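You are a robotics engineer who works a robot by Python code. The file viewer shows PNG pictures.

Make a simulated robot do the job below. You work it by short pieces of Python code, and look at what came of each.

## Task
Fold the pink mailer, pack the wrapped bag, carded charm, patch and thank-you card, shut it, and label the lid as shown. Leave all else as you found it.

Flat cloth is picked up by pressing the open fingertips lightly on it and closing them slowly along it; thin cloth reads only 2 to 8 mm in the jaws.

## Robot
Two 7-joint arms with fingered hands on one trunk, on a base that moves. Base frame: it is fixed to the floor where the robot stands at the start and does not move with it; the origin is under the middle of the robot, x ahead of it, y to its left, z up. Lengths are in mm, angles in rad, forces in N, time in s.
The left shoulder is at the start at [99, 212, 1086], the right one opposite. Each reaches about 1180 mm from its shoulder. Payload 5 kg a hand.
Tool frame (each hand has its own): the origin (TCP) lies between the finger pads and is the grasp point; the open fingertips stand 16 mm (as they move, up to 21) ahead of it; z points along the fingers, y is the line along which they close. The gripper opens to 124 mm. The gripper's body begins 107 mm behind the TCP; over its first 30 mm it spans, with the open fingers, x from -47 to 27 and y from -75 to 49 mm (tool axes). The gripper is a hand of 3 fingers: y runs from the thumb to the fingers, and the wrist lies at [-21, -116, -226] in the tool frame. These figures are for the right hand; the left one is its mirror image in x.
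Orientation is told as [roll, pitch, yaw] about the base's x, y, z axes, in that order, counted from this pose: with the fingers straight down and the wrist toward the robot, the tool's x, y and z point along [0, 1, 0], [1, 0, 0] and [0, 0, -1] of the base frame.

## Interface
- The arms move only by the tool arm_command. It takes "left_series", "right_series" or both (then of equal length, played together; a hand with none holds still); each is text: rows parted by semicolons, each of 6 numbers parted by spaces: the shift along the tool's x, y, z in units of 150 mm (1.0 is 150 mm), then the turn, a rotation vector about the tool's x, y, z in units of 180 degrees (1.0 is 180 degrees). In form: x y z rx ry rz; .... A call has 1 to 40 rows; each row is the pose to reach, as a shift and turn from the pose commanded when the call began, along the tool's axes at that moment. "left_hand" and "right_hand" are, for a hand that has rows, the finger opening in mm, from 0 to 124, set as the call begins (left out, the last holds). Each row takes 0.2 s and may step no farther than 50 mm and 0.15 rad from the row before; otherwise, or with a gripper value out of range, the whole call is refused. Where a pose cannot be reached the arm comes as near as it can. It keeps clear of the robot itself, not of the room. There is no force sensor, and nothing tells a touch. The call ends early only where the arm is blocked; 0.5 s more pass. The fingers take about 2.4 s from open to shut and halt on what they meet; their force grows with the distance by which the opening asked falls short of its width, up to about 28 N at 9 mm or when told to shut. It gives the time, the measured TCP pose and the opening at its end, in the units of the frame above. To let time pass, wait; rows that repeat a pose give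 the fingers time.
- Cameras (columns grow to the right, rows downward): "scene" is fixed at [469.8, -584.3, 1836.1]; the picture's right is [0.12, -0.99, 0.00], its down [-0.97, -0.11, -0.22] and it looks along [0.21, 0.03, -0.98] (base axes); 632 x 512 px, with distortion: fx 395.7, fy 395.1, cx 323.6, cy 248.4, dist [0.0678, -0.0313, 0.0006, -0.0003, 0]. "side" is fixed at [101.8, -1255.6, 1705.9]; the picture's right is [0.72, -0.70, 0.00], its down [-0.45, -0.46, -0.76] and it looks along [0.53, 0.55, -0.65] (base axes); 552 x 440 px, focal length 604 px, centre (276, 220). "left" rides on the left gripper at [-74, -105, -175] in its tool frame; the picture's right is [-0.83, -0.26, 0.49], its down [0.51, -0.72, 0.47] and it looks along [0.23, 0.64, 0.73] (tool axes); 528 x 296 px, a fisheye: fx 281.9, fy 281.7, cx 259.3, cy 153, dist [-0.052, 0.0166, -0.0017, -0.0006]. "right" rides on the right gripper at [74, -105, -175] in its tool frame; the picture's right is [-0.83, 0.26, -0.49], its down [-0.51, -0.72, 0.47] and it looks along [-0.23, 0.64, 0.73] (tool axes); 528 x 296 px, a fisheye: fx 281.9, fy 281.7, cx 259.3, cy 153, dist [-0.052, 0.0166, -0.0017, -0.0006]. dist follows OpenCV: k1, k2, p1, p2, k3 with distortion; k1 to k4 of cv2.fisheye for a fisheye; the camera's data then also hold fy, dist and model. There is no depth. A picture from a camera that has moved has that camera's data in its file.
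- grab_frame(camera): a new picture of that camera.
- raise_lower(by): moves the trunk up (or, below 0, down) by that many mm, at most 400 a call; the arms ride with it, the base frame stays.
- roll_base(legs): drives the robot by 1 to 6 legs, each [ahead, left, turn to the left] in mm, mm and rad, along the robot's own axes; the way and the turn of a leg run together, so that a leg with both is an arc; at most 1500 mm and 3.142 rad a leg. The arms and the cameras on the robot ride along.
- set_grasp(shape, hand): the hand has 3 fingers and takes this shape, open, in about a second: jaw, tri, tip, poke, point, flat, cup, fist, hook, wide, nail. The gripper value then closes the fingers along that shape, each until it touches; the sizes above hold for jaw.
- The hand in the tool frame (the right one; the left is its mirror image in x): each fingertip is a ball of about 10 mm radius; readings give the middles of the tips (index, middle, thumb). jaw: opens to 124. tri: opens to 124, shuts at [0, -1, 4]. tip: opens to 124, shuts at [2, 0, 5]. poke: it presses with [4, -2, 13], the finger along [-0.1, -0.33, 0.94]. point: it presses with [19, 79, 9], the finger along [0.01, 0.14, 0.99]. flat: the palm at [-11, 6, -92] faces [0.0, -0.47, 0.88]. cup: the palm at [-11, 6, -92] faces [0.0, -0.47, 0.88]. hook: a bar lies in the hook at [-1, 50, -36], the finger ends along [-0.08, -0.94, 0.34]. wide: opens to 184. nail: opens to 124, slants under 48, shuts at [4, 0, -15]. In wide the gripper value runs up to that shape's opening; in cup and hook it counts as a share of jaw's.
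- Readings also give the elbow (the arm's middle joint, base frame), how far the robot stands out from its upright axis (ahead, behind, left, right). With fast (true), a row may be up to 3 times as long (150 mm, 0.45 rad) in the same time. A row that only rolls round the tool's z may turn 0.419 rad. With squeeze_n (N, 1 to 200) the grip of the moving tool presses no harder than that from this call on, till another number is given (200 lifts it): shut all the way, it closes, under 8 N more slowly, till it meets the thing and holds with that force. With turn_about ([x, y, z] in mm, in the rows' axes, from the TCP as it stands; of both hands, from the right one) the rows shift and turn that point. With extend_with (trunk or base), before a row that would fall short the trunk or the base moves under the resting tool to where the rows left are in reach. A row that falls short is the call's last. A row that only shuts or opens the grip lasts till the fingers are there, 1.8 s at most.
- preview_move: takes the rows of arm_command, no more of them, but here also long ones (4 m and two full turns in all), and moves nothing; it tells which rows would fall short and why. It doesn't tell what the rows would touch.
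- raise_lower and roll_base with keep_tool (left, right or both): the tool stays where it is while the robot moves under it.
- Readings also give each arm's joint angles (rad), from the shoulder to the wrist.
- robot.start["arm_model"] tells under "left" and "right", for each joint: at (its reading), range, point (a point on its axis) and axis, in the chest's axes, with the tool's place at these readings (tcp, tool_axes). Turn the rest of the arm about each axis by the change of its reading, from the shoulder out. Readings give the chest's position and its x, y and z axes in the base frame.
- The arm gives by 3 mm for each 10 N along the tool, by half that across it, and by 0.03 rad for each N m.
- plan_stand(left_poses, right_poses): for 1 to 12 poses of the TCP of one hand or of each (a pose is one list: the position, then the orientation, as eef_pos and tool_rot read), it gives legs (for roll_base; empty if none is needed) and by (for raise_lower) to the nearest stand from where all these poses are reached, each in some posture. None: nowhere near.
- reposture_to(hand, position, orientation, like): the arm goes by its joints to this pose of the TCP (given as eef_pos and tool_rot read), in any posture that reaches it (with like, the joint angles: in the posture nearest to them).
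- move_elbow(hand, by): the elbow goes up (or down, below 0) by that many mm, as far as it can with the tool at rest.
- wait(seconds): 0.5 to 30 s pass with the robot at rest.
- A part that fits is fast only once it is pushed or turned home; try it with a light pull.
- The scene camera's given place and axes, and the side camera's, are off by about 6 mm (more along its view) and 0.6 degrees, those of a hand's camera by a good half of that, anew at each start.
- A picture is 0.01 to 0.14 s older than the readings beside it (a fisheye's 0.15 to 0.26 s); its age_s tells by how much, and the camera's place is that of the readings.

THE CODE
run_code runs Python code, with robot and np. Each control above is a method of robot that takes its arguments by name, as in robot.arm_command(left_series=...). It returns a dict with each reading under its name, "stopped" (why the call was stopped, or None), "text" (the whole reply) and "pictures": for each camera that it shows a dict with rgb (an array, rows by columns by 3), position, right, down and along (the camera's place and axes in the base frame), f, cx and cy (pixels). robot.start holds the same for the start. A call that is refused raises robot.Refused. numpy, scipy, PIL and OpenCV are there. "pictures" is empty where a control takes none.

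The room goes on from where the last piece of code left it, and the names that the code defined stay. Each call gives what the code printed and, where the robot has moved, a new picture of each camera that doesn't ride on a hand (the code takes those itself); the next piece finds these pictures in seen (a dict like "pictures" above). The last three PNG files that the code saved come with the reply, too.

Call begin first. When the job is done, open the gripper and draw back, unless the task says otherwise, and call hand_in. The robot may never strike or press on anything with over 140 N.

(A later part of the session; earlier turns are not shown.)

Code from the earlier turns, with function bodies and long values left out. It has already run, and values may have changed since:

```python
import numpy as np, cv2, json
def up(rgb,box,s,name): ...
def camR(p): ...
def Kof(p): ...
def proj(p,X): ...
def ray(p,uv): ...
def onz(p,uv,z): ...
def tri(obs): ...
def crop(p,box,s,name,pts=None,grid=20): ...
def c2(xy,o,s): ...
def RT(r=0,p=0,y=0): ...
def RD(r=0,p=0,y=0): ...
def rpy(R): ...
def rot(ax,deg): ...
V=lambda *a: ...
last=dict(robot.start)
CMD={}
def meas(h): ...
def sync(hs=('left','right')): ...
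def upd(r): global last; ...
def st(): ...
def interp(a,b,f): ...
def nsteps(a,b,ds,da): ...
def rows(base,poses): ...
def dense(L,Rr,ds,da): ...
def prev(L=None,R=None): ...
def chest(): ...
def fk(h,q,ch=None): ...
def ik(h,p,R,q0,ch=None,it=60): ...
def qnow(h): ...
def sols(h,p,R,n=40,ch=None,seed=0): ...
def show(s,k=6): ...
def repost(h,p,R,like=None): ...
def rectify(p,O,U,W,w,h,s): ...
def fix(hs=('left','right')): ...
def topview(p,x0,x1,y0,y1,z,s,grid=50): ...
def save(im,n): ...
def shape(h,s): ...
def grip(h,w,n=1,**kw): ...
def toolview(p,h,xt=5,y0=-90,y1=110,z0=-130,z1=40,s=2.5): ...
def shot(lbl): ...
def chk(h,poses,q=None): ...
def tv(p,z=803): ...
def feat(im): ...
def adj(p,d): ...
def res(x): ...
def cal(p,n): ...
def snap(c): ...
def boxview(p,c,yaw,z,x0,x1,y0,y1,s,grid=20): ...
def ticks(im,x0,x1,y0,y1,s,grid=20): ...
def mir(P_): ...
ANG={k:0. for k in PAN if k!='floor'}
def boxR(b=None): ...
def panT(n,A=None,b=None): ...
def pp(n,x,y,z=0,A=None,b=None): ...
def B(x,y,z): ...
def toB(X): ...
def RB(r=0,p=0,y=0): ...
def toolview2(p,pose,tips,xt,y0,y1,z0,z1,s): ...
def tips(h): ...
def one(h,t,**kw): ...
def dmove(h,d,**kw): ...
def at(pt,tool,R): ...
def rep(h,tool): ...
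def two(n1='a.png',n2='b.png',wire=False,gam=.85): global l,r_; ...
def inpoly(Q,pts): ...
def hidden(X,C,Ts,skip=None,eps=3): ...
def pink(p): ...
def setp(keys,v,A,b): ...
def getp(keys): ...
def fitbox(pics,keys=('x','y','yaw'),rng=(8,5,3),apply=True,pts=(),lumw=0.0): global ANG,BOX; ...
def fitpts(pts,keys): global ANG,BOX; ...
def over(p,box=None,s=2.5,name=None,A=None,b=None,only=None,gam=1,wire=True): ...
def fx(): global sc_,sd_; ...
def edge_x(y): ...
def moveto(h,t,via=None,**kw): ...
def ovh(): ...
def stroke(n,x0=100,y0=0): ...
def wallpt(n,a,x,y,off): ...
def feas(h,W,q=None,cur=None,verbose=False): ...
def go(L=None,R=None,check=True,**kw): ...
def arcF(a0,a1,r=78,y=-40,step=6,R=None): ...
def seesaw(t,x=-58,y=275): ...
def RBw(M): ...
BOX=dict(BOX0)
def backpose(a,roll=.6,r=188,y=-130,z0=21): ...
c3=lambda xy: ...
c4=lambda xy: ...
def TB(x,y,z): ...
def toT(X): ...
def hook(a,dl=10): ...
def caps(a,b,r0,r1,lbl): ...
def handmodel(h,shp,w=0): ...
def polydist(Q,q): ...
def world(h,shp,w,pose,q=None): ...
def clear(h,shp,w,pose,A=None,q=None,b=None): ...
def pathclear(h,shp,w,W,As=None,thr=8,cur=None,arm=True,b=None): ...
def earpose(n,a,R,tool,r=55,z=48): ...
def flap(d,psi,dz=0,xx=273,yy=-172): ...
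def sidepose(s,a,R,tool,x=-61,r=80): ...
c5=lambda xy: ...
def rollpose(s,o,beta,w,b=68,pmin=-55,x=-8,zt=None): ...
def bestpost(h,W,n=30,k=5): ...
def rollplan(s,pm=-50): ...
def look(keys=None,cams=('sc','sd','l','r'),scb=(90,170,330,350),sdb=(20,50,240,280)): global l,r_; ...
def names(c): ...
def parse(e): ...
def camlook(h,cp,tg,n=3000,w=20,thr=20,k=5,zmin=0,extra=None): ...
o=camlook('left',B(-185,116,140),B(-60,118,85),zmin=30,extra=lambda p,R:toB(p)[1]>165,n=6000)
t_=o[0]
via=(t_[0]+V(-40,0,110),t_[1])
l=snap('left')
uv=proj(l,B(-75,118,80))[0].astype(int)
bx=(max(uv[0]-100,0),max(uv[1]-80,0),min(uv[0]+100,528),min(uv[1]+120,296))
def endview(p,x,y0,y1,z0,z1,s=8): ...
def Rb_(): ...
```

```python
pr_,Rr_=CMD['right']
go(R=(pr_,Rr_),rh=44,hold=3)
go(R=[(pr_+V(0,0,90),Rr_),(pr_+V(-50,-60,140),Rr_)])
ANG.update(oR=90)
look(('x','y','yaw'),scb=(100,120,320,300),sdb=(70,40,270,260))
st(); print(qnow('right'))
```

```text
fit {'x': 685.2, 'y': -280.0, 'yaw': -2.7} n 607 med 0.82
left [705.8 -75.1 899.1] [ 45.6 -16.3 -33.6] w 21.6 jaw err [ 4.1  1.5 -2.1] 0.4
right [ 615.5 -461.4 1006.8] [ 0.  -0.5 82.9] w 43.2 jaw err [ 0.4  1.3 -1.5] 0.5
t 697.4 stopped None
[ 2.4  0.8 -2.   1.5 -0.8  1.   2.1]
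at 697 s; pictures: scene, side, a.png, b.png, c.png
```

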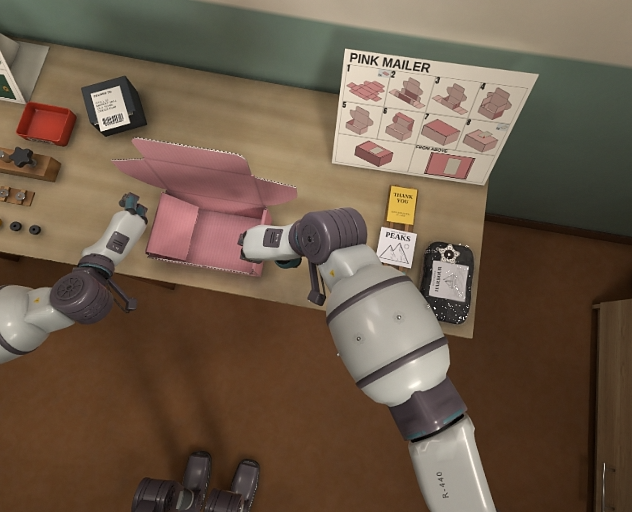

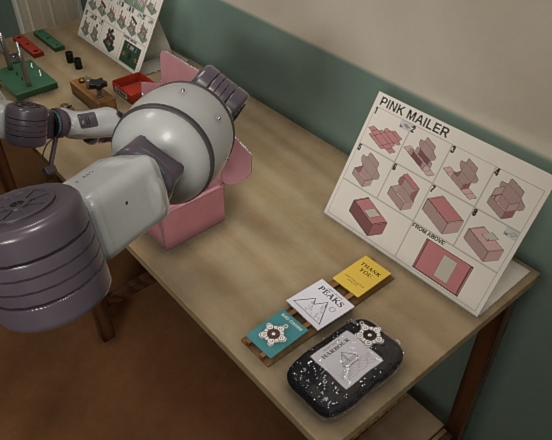

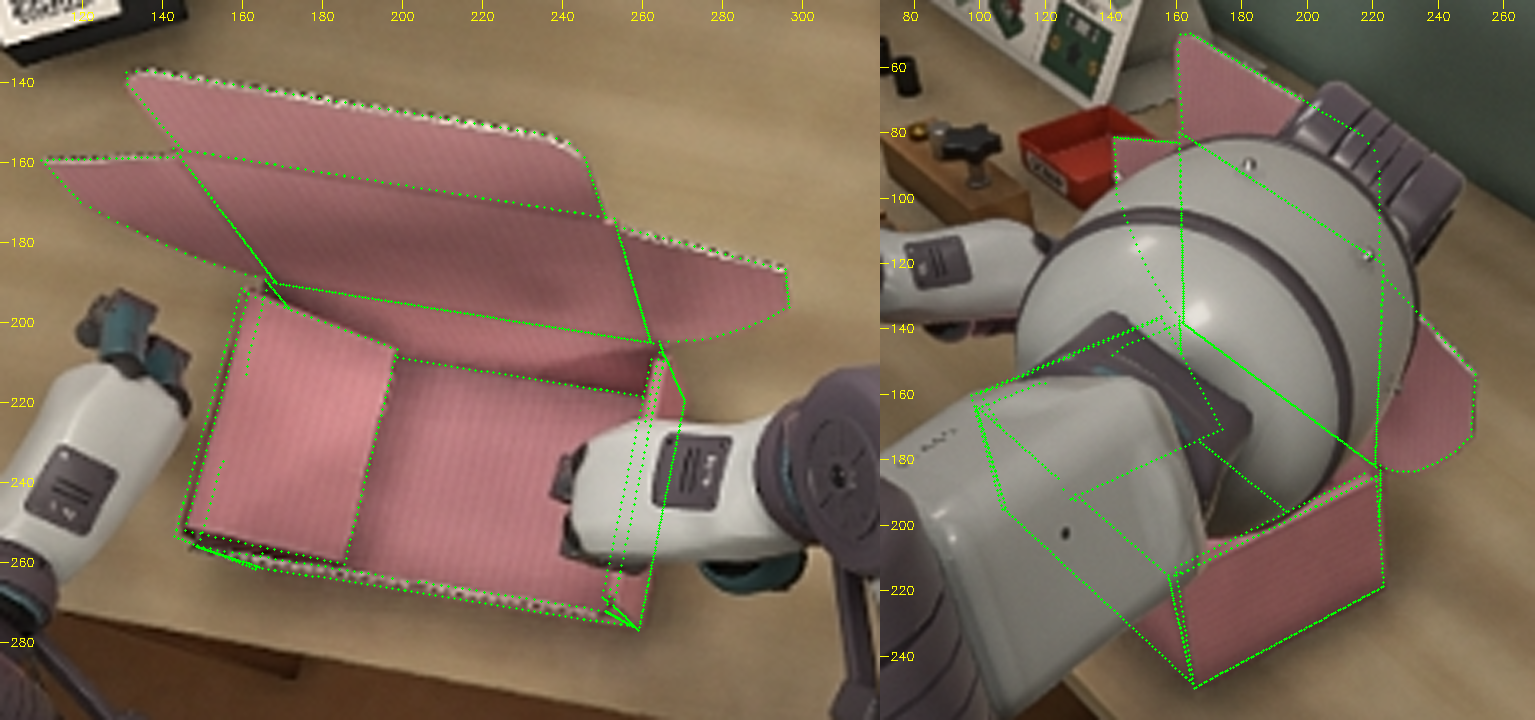

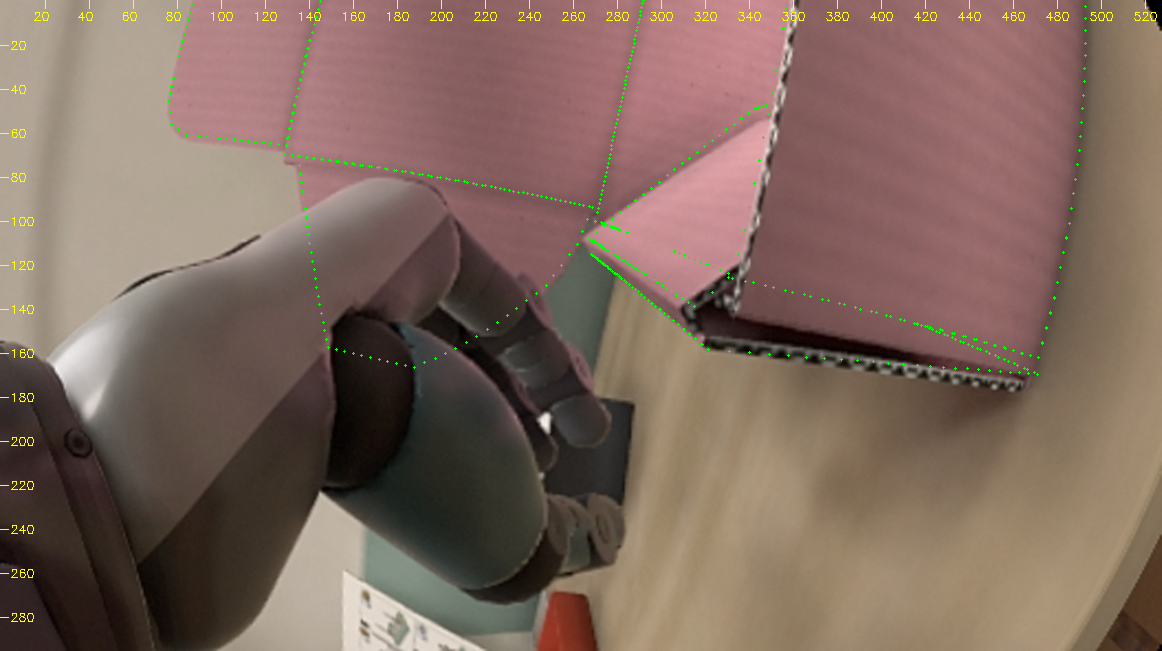

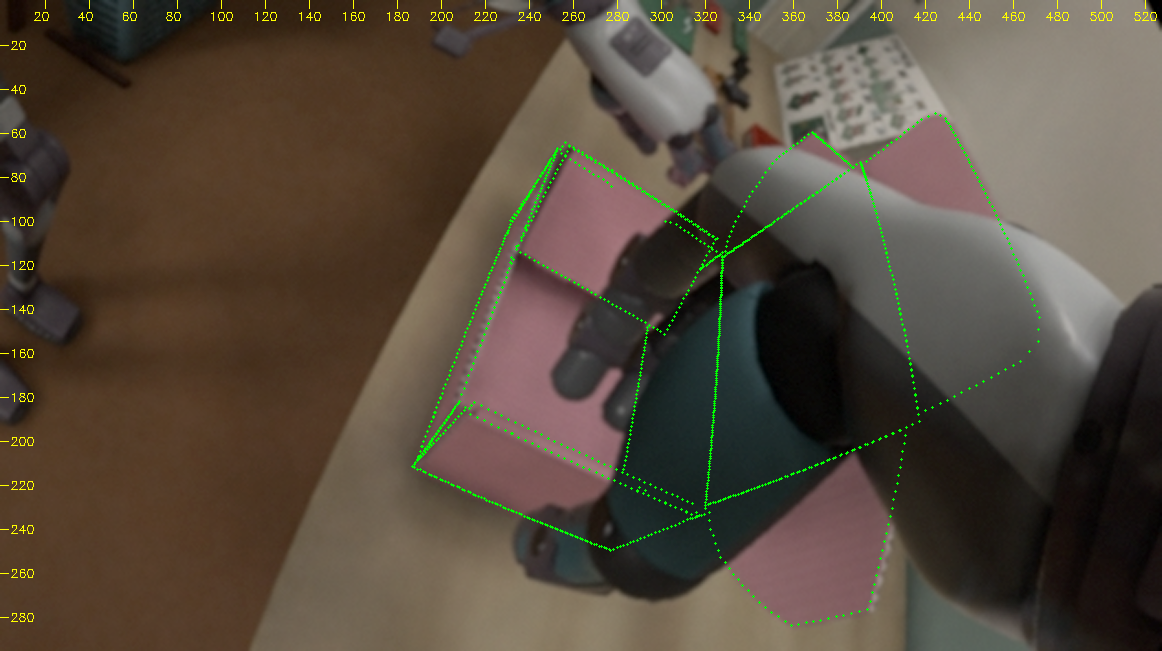

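```python
sync()
tR=(B(10,-202,101),RB(-45,-16,37)); viaR=(tR[0]+V(-50,-20,120),tR[1])
print(feas('right',[viaR,tR],verbose=True))
o=bestpost('right',[viaR,tR])
pathclear('right','jaw',20,[viaR,tR],thr=20)
```

```text
infeasible right waypoint 0 [1.19, 0.64, -0.49, 2.09, -2.86, 1.33, 3.0]
False
0.41 779 [1.02, 0.16, -0.12, 2.1, 0.05, -1.4, -0.64] [0.91, 0.13, -0.16, 1.91, -0.03, -1.11, -0.61]
0.41 782 [1.02, 0.2, -0.14, 2.1, 0.06, -1.4, -0.6] [0.92, 0.16, -0.19, 1.91, -0.03, -1.11, -0.57]
0.41 937 [1.35, 0.8, -0.77, 2.1, 0.26, -1.28, 0.13] [1.25, 0.7, -0.85, 1.91, 0.07, -1.1, 0.19]
0.41 914 [1.29, 0.75, -0.68, 2.1, 0.24, -1.3, 0.06] [1.19, 0.66, -0.76, 1.91, 0.06, -1.1, 0.11]
0.41 806 [1.06, 0.37, -0.27, 2.1, 0.12, -1.39, -0.41] [0.96, 0.32, -0.33, 1.91, -0.0, -1.11, -0.37]
right clear:
at 697 s; pictures: none, as the robot has not moved
```

```python
go(R=(V(470,-560,1080),RB(0,0,70)),rh=20)
repost('right',V(480,-580,1080),RB(-10,-10,35),like=[2.0,1.1,-1.4,2.1,1.0,-1.2,0.4])
print(qnow('right')); sync(['right'])
print(feas('right',[viaR,tR],verbose=True))
go(R=[viaR,tR])
r_=snap('right')
save(endview(r_,-75,-160,-60,-10,125),'a.png'); over(r_,None,2.2,'b.png',gam=.8)
```

```text
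[ 2.   1.4 -1.2  2.2  1.3 -1.   0.2]
right ok margin 0.31 lowest elbow 1081 [1.72, 0.85, -1.46, 1.91, 0.11, -1.07, 0.62]
True
at 707 s; pictures: scene, side, a.png, b.png
```

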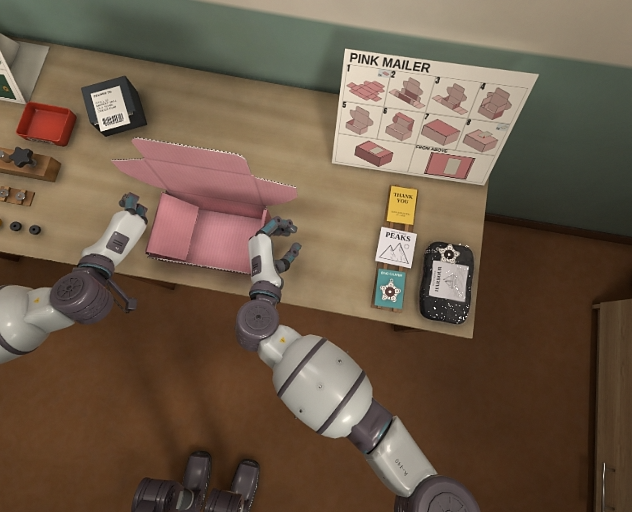

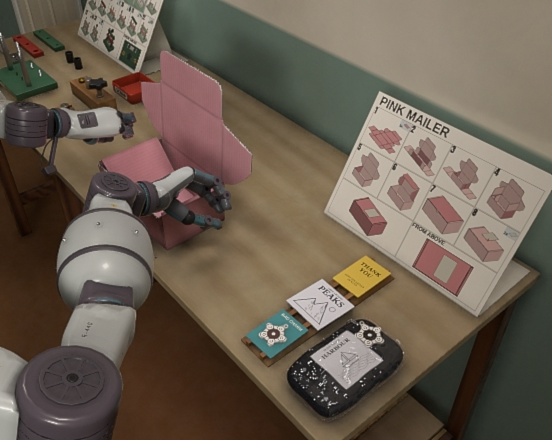

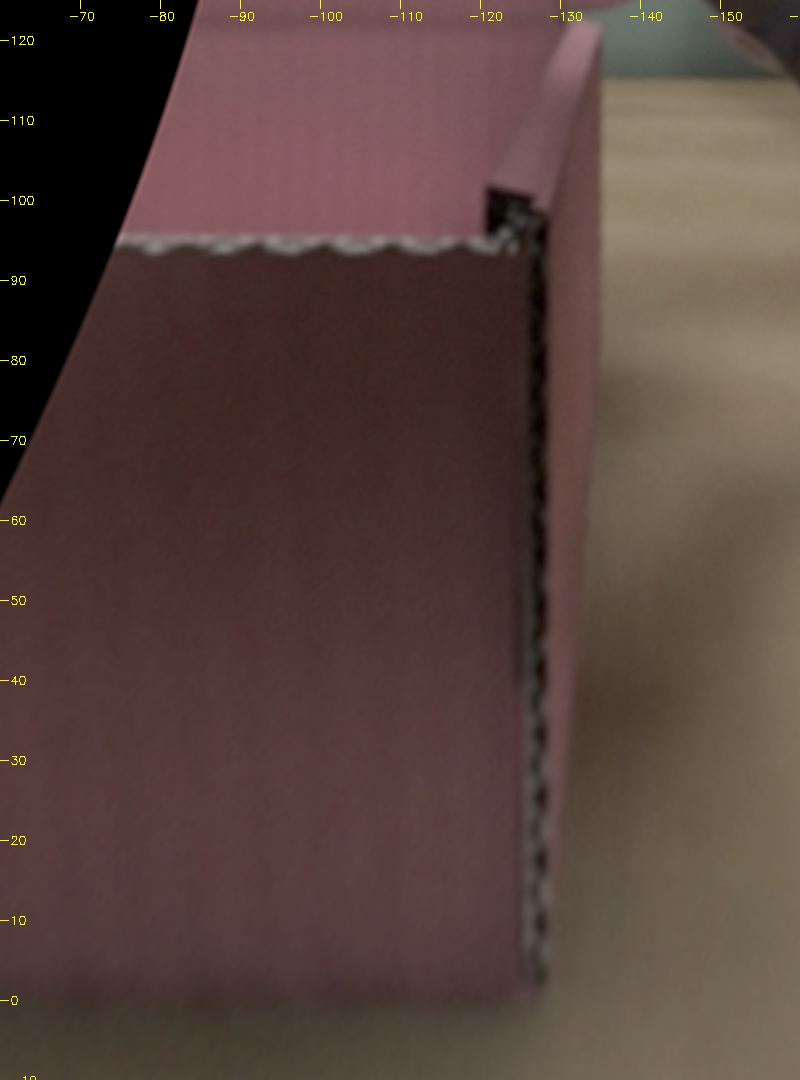

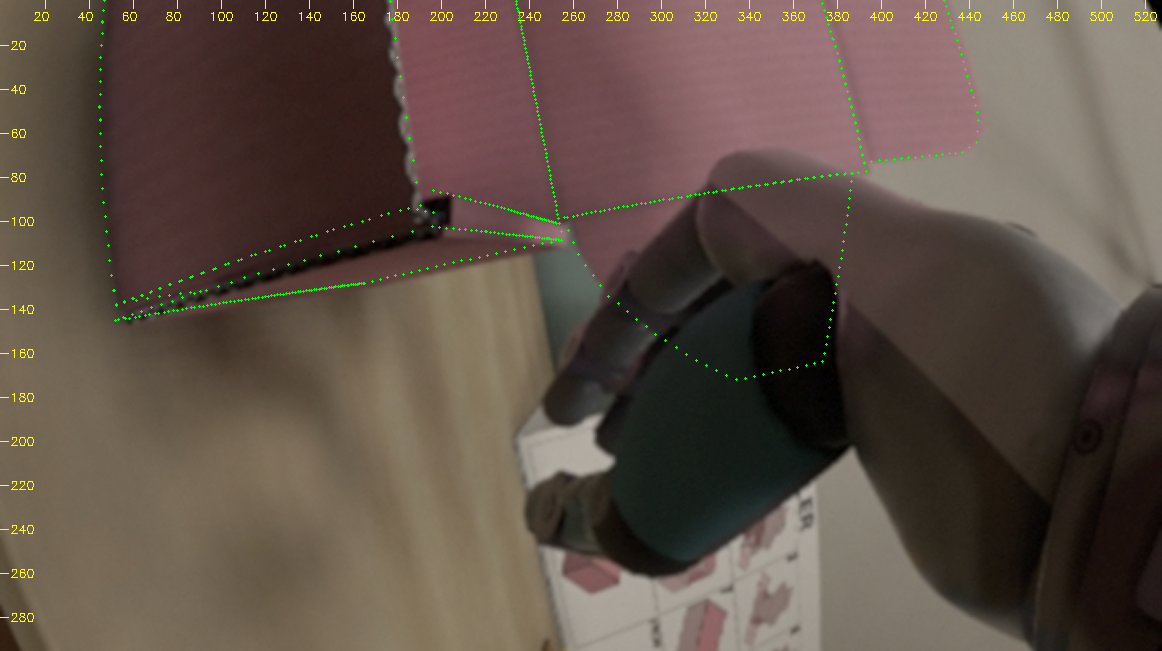

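```python
sync()
ANG.update(oL=87,rL=48,iL=85,rR=80,iR=100)
QP=RB(0,-12,-90); TL=V(3.3,25,5)   # middle between index and middle tips at opening 30
WLp=[(CMD['left'][0]+V(-40,0,110),CMD['left'][1]),at(B(0,126,170),TL,QP),at(B(0,126,120),TL,QP)]
feas('left',WLp+[at(B(0,120,98),TL,QP)],verbose=True); pathclear('left','jaw',30,WLp,thr=20)
QR=RB(0,0,80)
WRp=[viaR,(B(-30,-110,200),RB(0,0,70)),(B(-20,-60,135),QR)]
feas('right',WRp,verbose=True); pathclear('right','jaw',20,WRp,thr=20)
```

```text
left ok margin 0.44 lowest elbow 1073 [1.79, 0.68, -1.27, 1.21, 2.1, -1.21, -1.21]
left clear: indextip/iL 6@2, middletip/iL 6@2, indextip/rL 6@2, middletip/rL 6@2, middletip/oL 12@2, indextip/oL 12@2, middletip/eBL 20@2
right ok margin 0.41 lowest elbow 1090 [1.9, 0.6, -1.35, 1.39, 1.8, -1.14, -0.72]
right clear:
at 707 s; pictures: none, as the robot has not moved
```

```python
go(R=WRp); go(L=WLp,lh=30); fix()
print(np.round([toB(t) for t in tips('left')],1).tolist())
look(('x','y','yaw'),scb=(100,120,320,300),sdb=(70,40,270,260))
```

```text
[[-13.2, 127.5, 120.9], [12.4, 126.5, 120.7], [-3.7, 175.6, 112.5]]
fit {'x': 684.4, 'y': -277.6, 'yaw': -3.1} n 572 med 0.71
at 716 s; pictures: scene, side, a.png, b.png, c.png
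```

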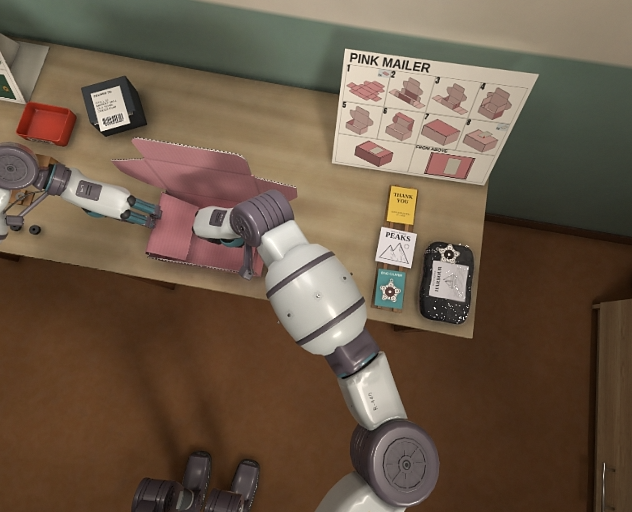

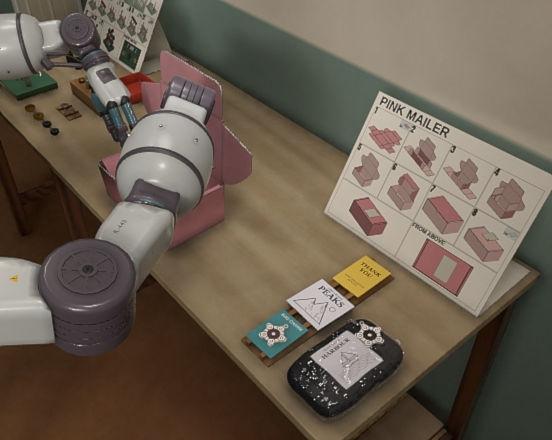

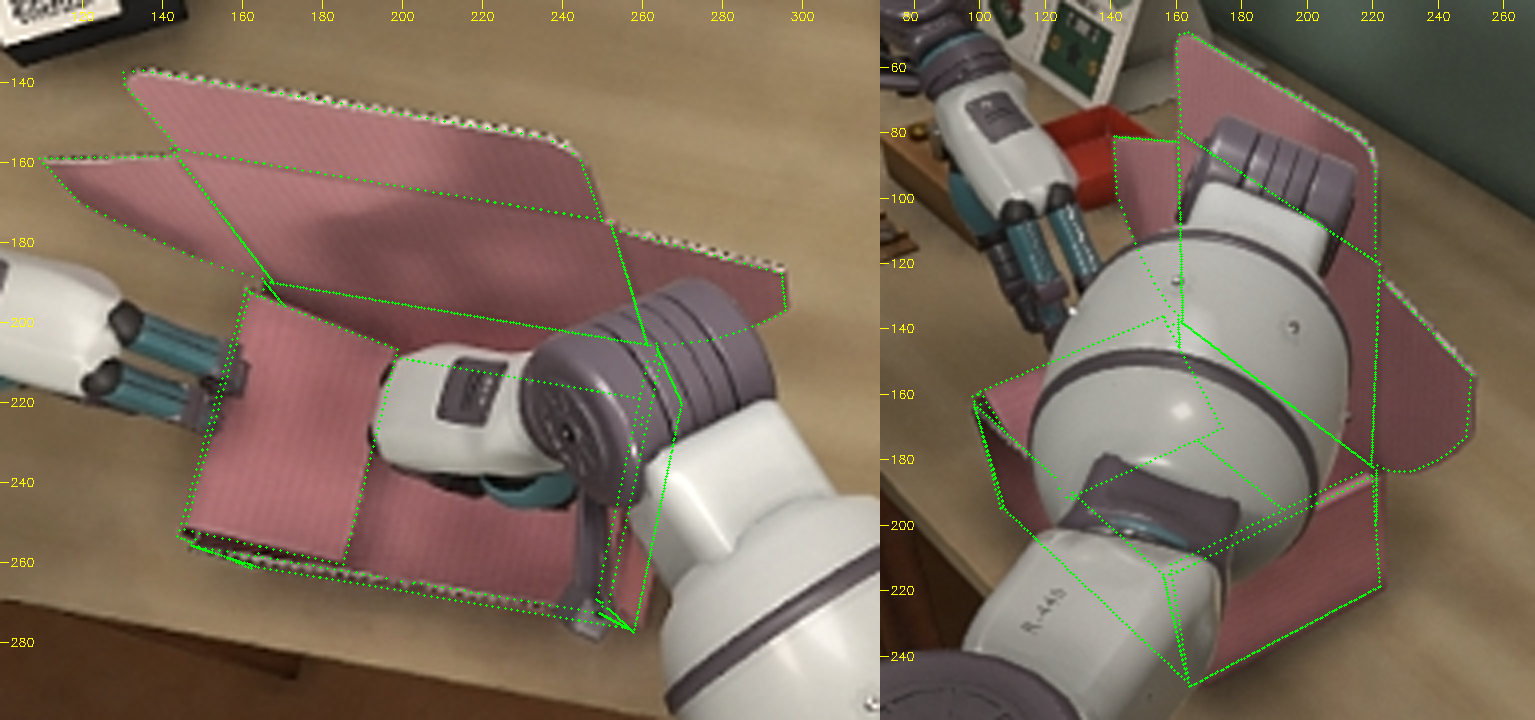

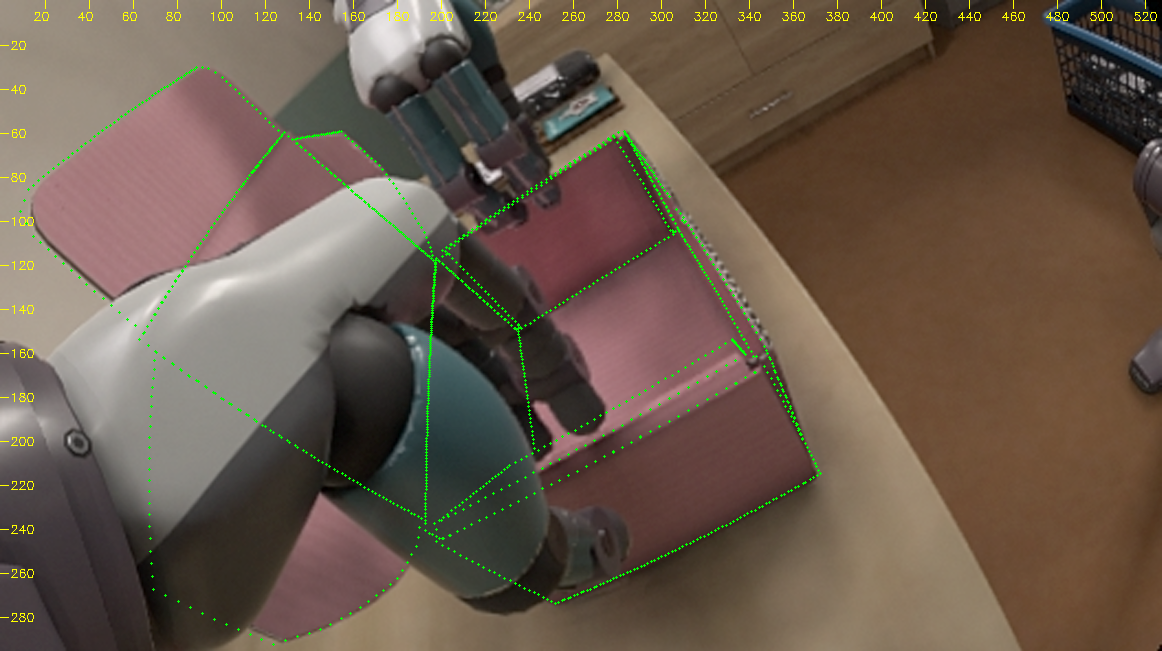

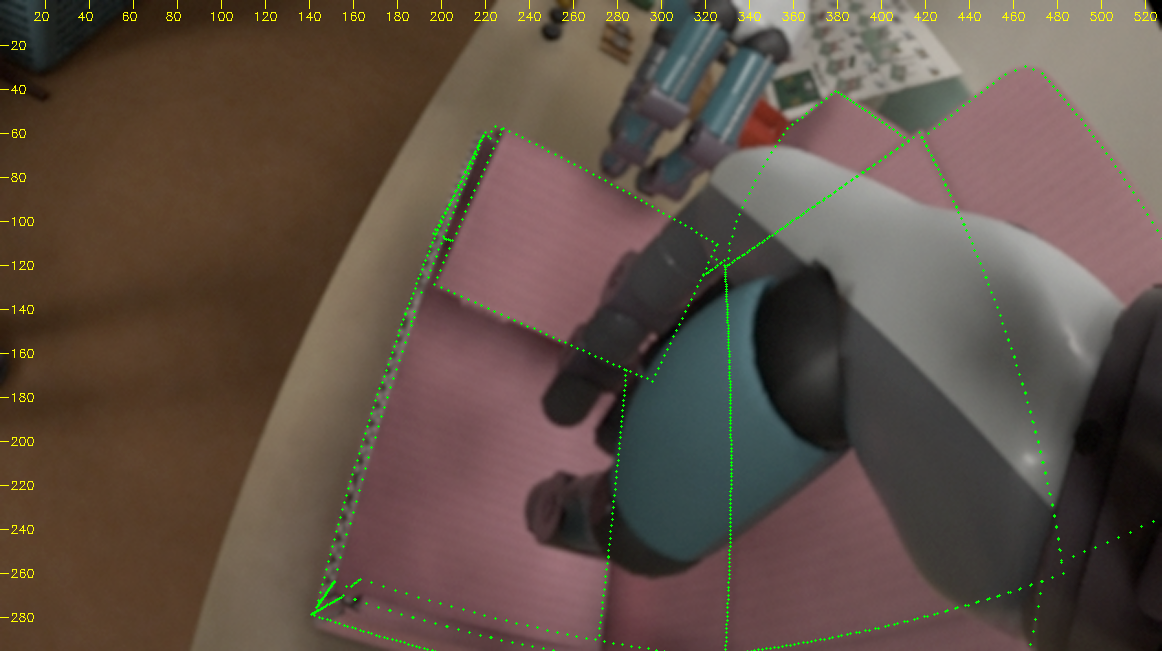

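```python
BOX['c'][1]=-279.3; BOX['yaw']=-2.7; QP=RB(0,-12,-90)
ims_=[]
for y,z in [(125,116),(124,111),(122.5,107),(121,103),(120.5,99),(120.5,96)]:
    go(L=at(B(0,y,z),TL,QP))
    print((y,z),np.round([toB(t) for t in tips('left')[:2]],1).tolist(),np.round(toB(meas('left')[0])-toB(CMD['left'][0]),1))
    r_=snap('right'); ims_.append(crop(r_,(180,30,340,180),4,None))
save(np.vstack([np.hstack(ims_[:3]),np.hstack(ims_[3:6])]),'a.png')
l=snap('left'); over(l,(200,100,400,280),5,'b.png',gam=.8,wire=False)
```

```text
(125, 116) [[-12.2, 125.6, 115.8], [13.4, 124.6, 115.6]] [ 0.5 -0.3  0.1]
(124, 111) [[-12.7, 125.2, 112.5], [12.9, 123.3, 113.4]] [0.  0.3 1.9]
(122.5, 107) [[-13.7, 122.8, 110.2], [11.9, 121.0, 111.2]] [-1.  -0.5  3.6]
(121, 103) [[-12.5, 121.4, 105.0], [11.5, 122.1, 105.8]] [-0.2  0.2  2. ]
(120.5, 99) [[-13.1, 121.9, 102.4], [11.2, 121.4, 103.4]] [-0.6  0.1  3.6]
(120.5, 96) [[-14.0, 120.9, 100.7], [10.2, 121.3, 100.9]] [-1.4  0.6  4.4]
at 720 s; pictures: scene, side, a.png, b.png
```

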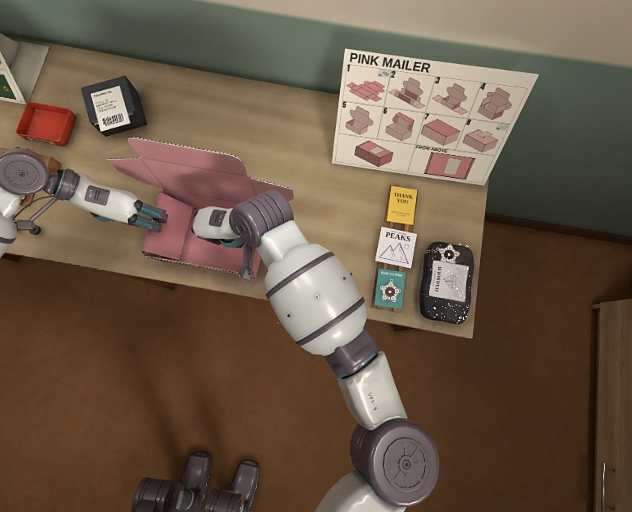

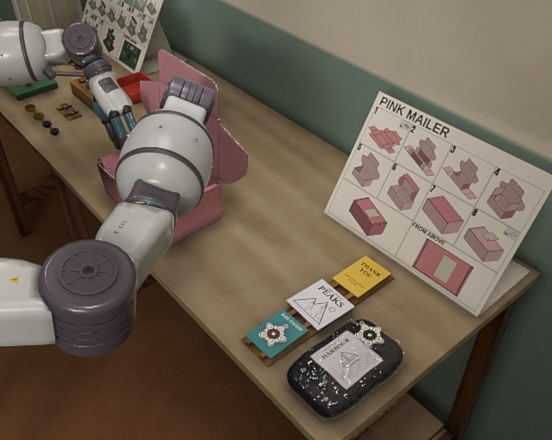

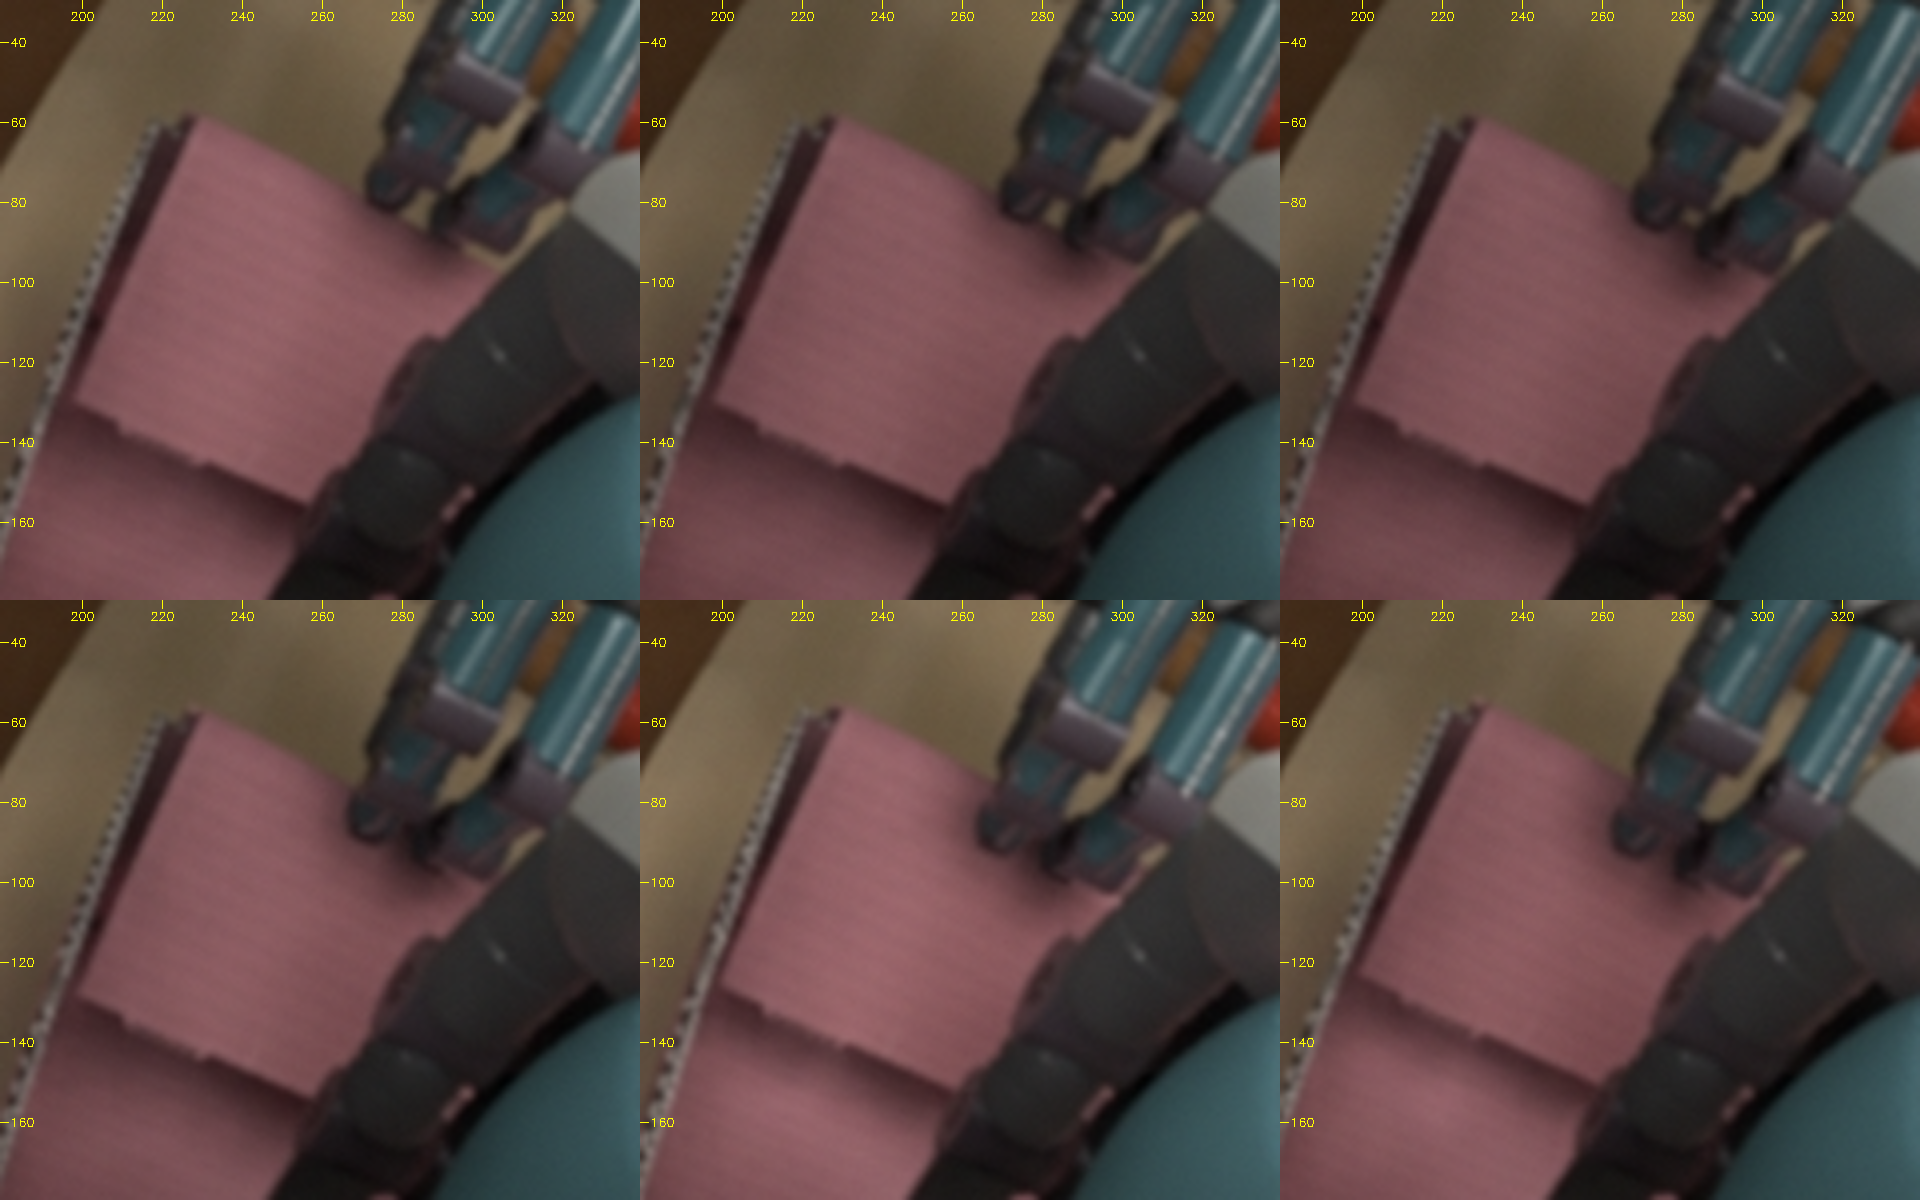

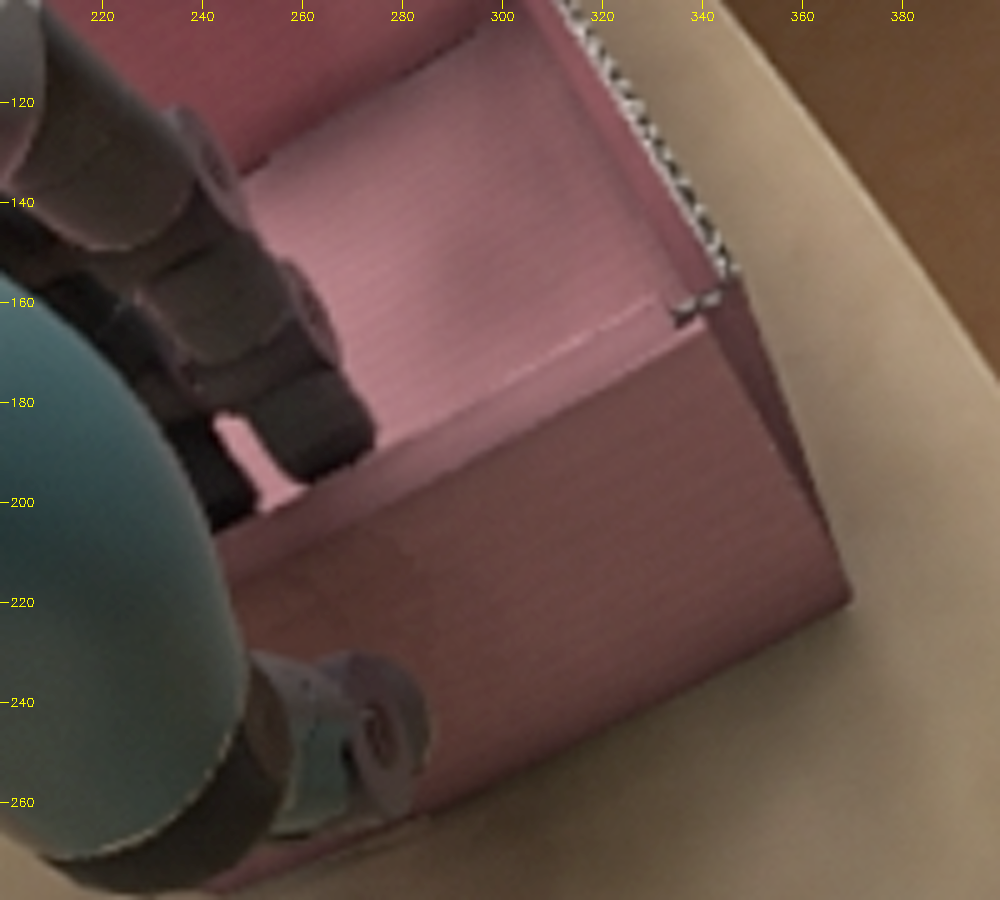

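```python
go(L=at(B(0,124,150),TL,QP))
BOX['c'][1]+=7
look(('x','y','yaw','F','B','oL','lid'),scb=(100,120,320,300),sdb=(70,40,270,260))
```

```text
fit {'x': 689.3, 'y': -271.2, 'yaw': -3.7, 'F': 83.8, 'B': 89.4, 'oL': 84.2, 'lid': -5.5} n 583 med 0.5
at 721 s; pictures: scene, side, a.png, b.png, c.png
```

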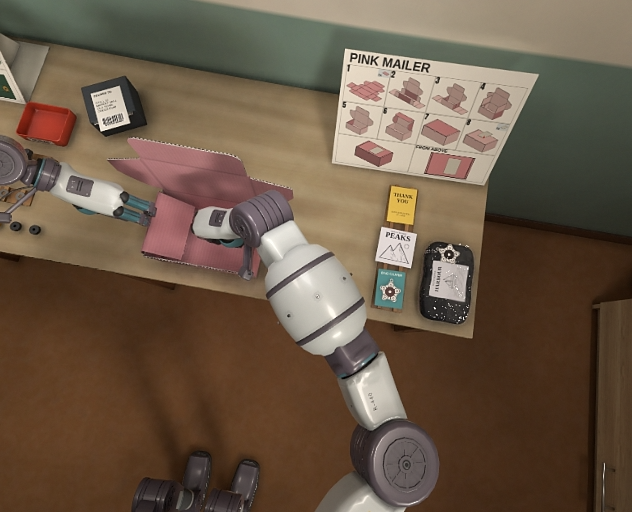

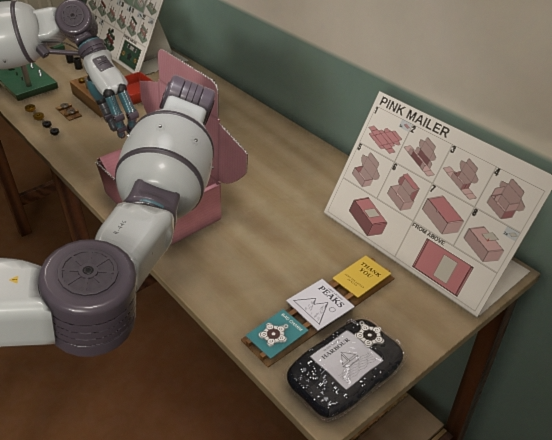

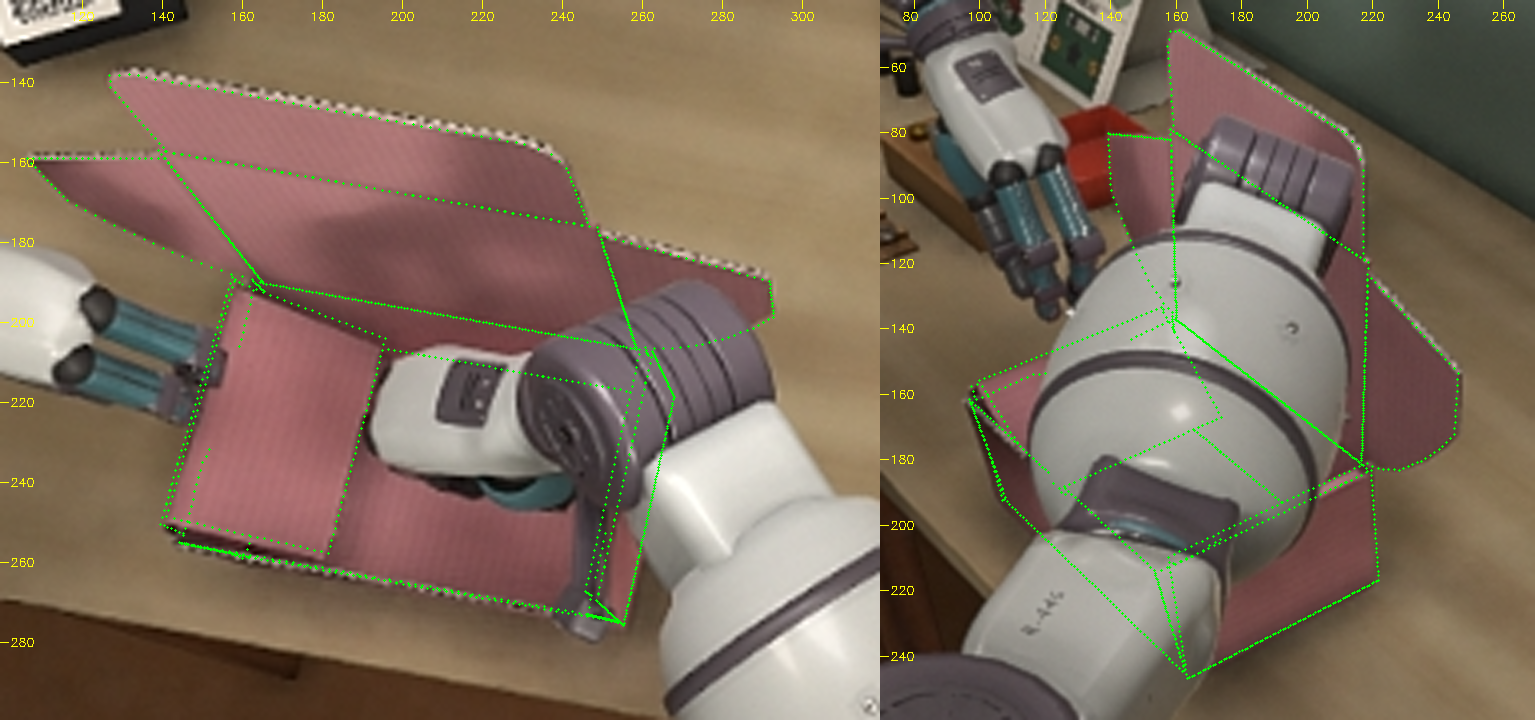

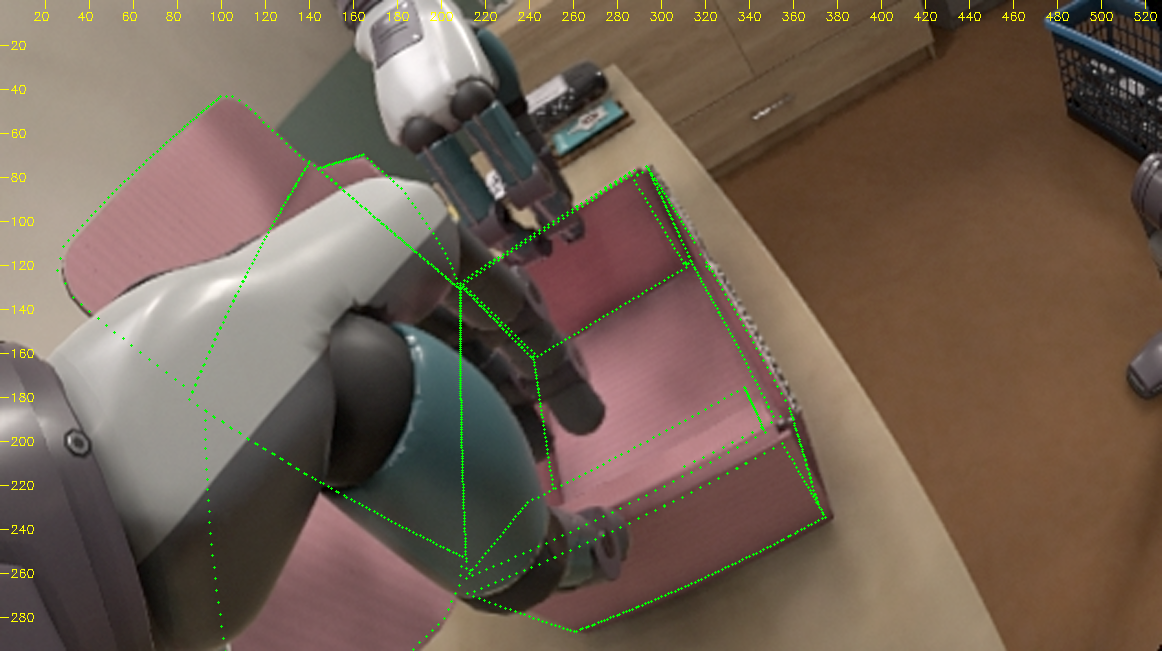

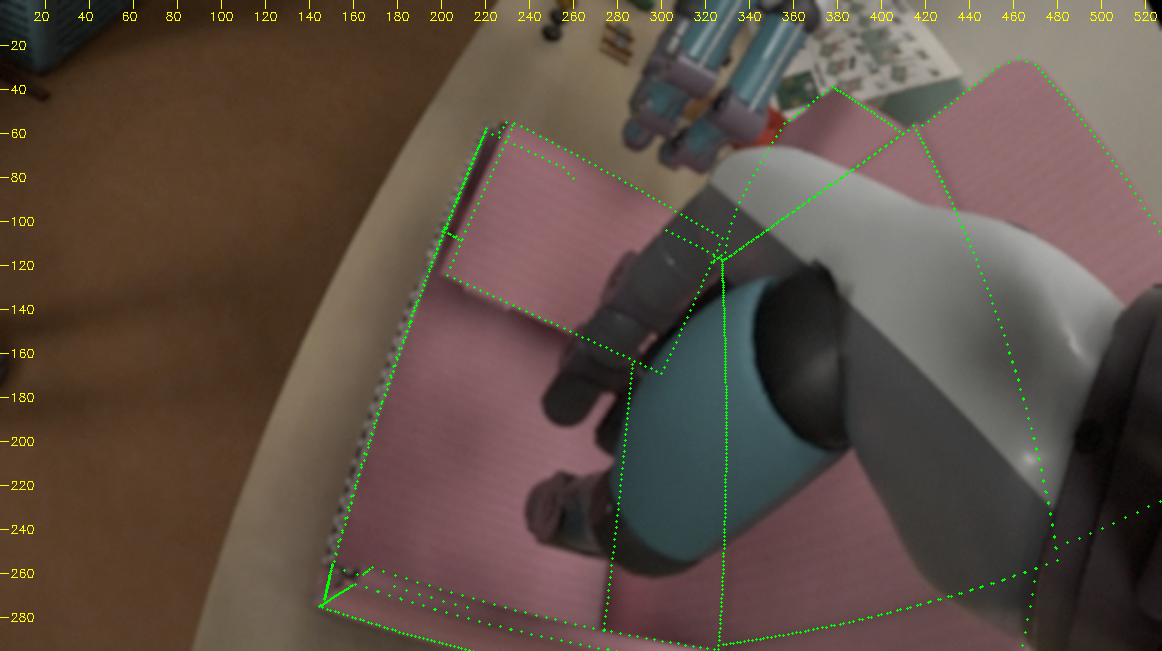

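```python
ANG.update(F=86.5,B=85.2,lid=-1.6,oL=86)
fitbox([sc_,sd_,l,r_],('x','y','yaw'))
go(R=[(B(-60,-70,200),RB(0,0,70)),(B(-170,-60,220),RB(0,-10,50))])
shape('right','poke'); print(last['right_fingertips'],last['right_width'])
def hh(pl,sl,wl,pr,sr,wr,ql=None,qr=None):
    X,r,lb=world('left',sl,wl,pl,ql); Y,s,lc=world('right',sr,wr,pr,qr)
    D=np.linalg.norm(X[:,None]-Y[None],axis=2)-r[:,None]-s[None]; i,j=np.unravel_index(D.argmin(),D.shape)
    return D[i,j],str(lb[i]),str(lc[j])
TP=np.array(last['right_fingertips'][0]); 
QL=RB(0,0,-90); PL=(B(4,122.7,38),QL); qL,_=ik('left',*PL,qnow('left'))
Ash={**ANG,'oL':90,'rL':80,'iL':100}
out=[]
for ro in(-30,-15,0,15,30):
  for pi_ in(-50,-40,-30,-20):
    for ya in(0,15,30,45,60,75):
        R=RB(ro,pi_,ya); ps=at(B(-56,121,111),TP,R); q,ok=ik('right',*ps,qnow('right'))
        if not ok: continue
        d=hh(PL,'jaw',30,ps,'poke',0,qL,q); c=clear('right','poke',0,ps,Ash,q,None); c=min(v for k,v in c.items() if k[0] not in('indextip','index2'))
        fd=R@V(-.1,-.33,.94); out.append((round(d[0]),round(c),round(np.degrees(np.arccos(-fd[2]))),ro,pi_,ya,d[1:]))
out.sort(key=lambda x:-min(x[0],x[1],25)+x[2]*.3)
for o_ in out[:12]: print(o_)
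```

```text
fit {'x': 683.4, 'y': -269.6, 'yaw': -3.8} n 590 med 0.89
[[4.5, 3.2, 5.5], [-13.1, -3.5, -54.2], [18.9, 0.3, -43.5]] 0.0
(20, 26, 12, 0, -30, 0, ('palm', 'middle1'))
(26, 22, 21, 0, -40, 0, ('palm', 'index2'))
(25, 22, 22, 15, -40, 0, ('palm', 'middle1'))
(23, 21, 21, 0, -40, 15, ('palm', 'middle1'))
(20, 25, 22, -15, -30, 0, ('palm', 'middle1'))
(17, 26, 13, 15, -30, 0, ('palm', 'middle1'))
(26, 21, 27, -15, -40, 0, ('palm', 'index2'))
(19, 21, 21, 0, -40, 30, ('palm', 'middle1'))
(26, 20, 27, -15, -40, 15, ('palm', 'index2'))
(18, 24, 22, -15, -30, 15, ('palm', 'middle1'))
(15, 26, 12, 0, -30, 15, ('palm', 'middle1'))
(18, 22, 22, 15, -40, 15, ('palm', 'middle1'))
at 725 s; pictures: scene, side
```

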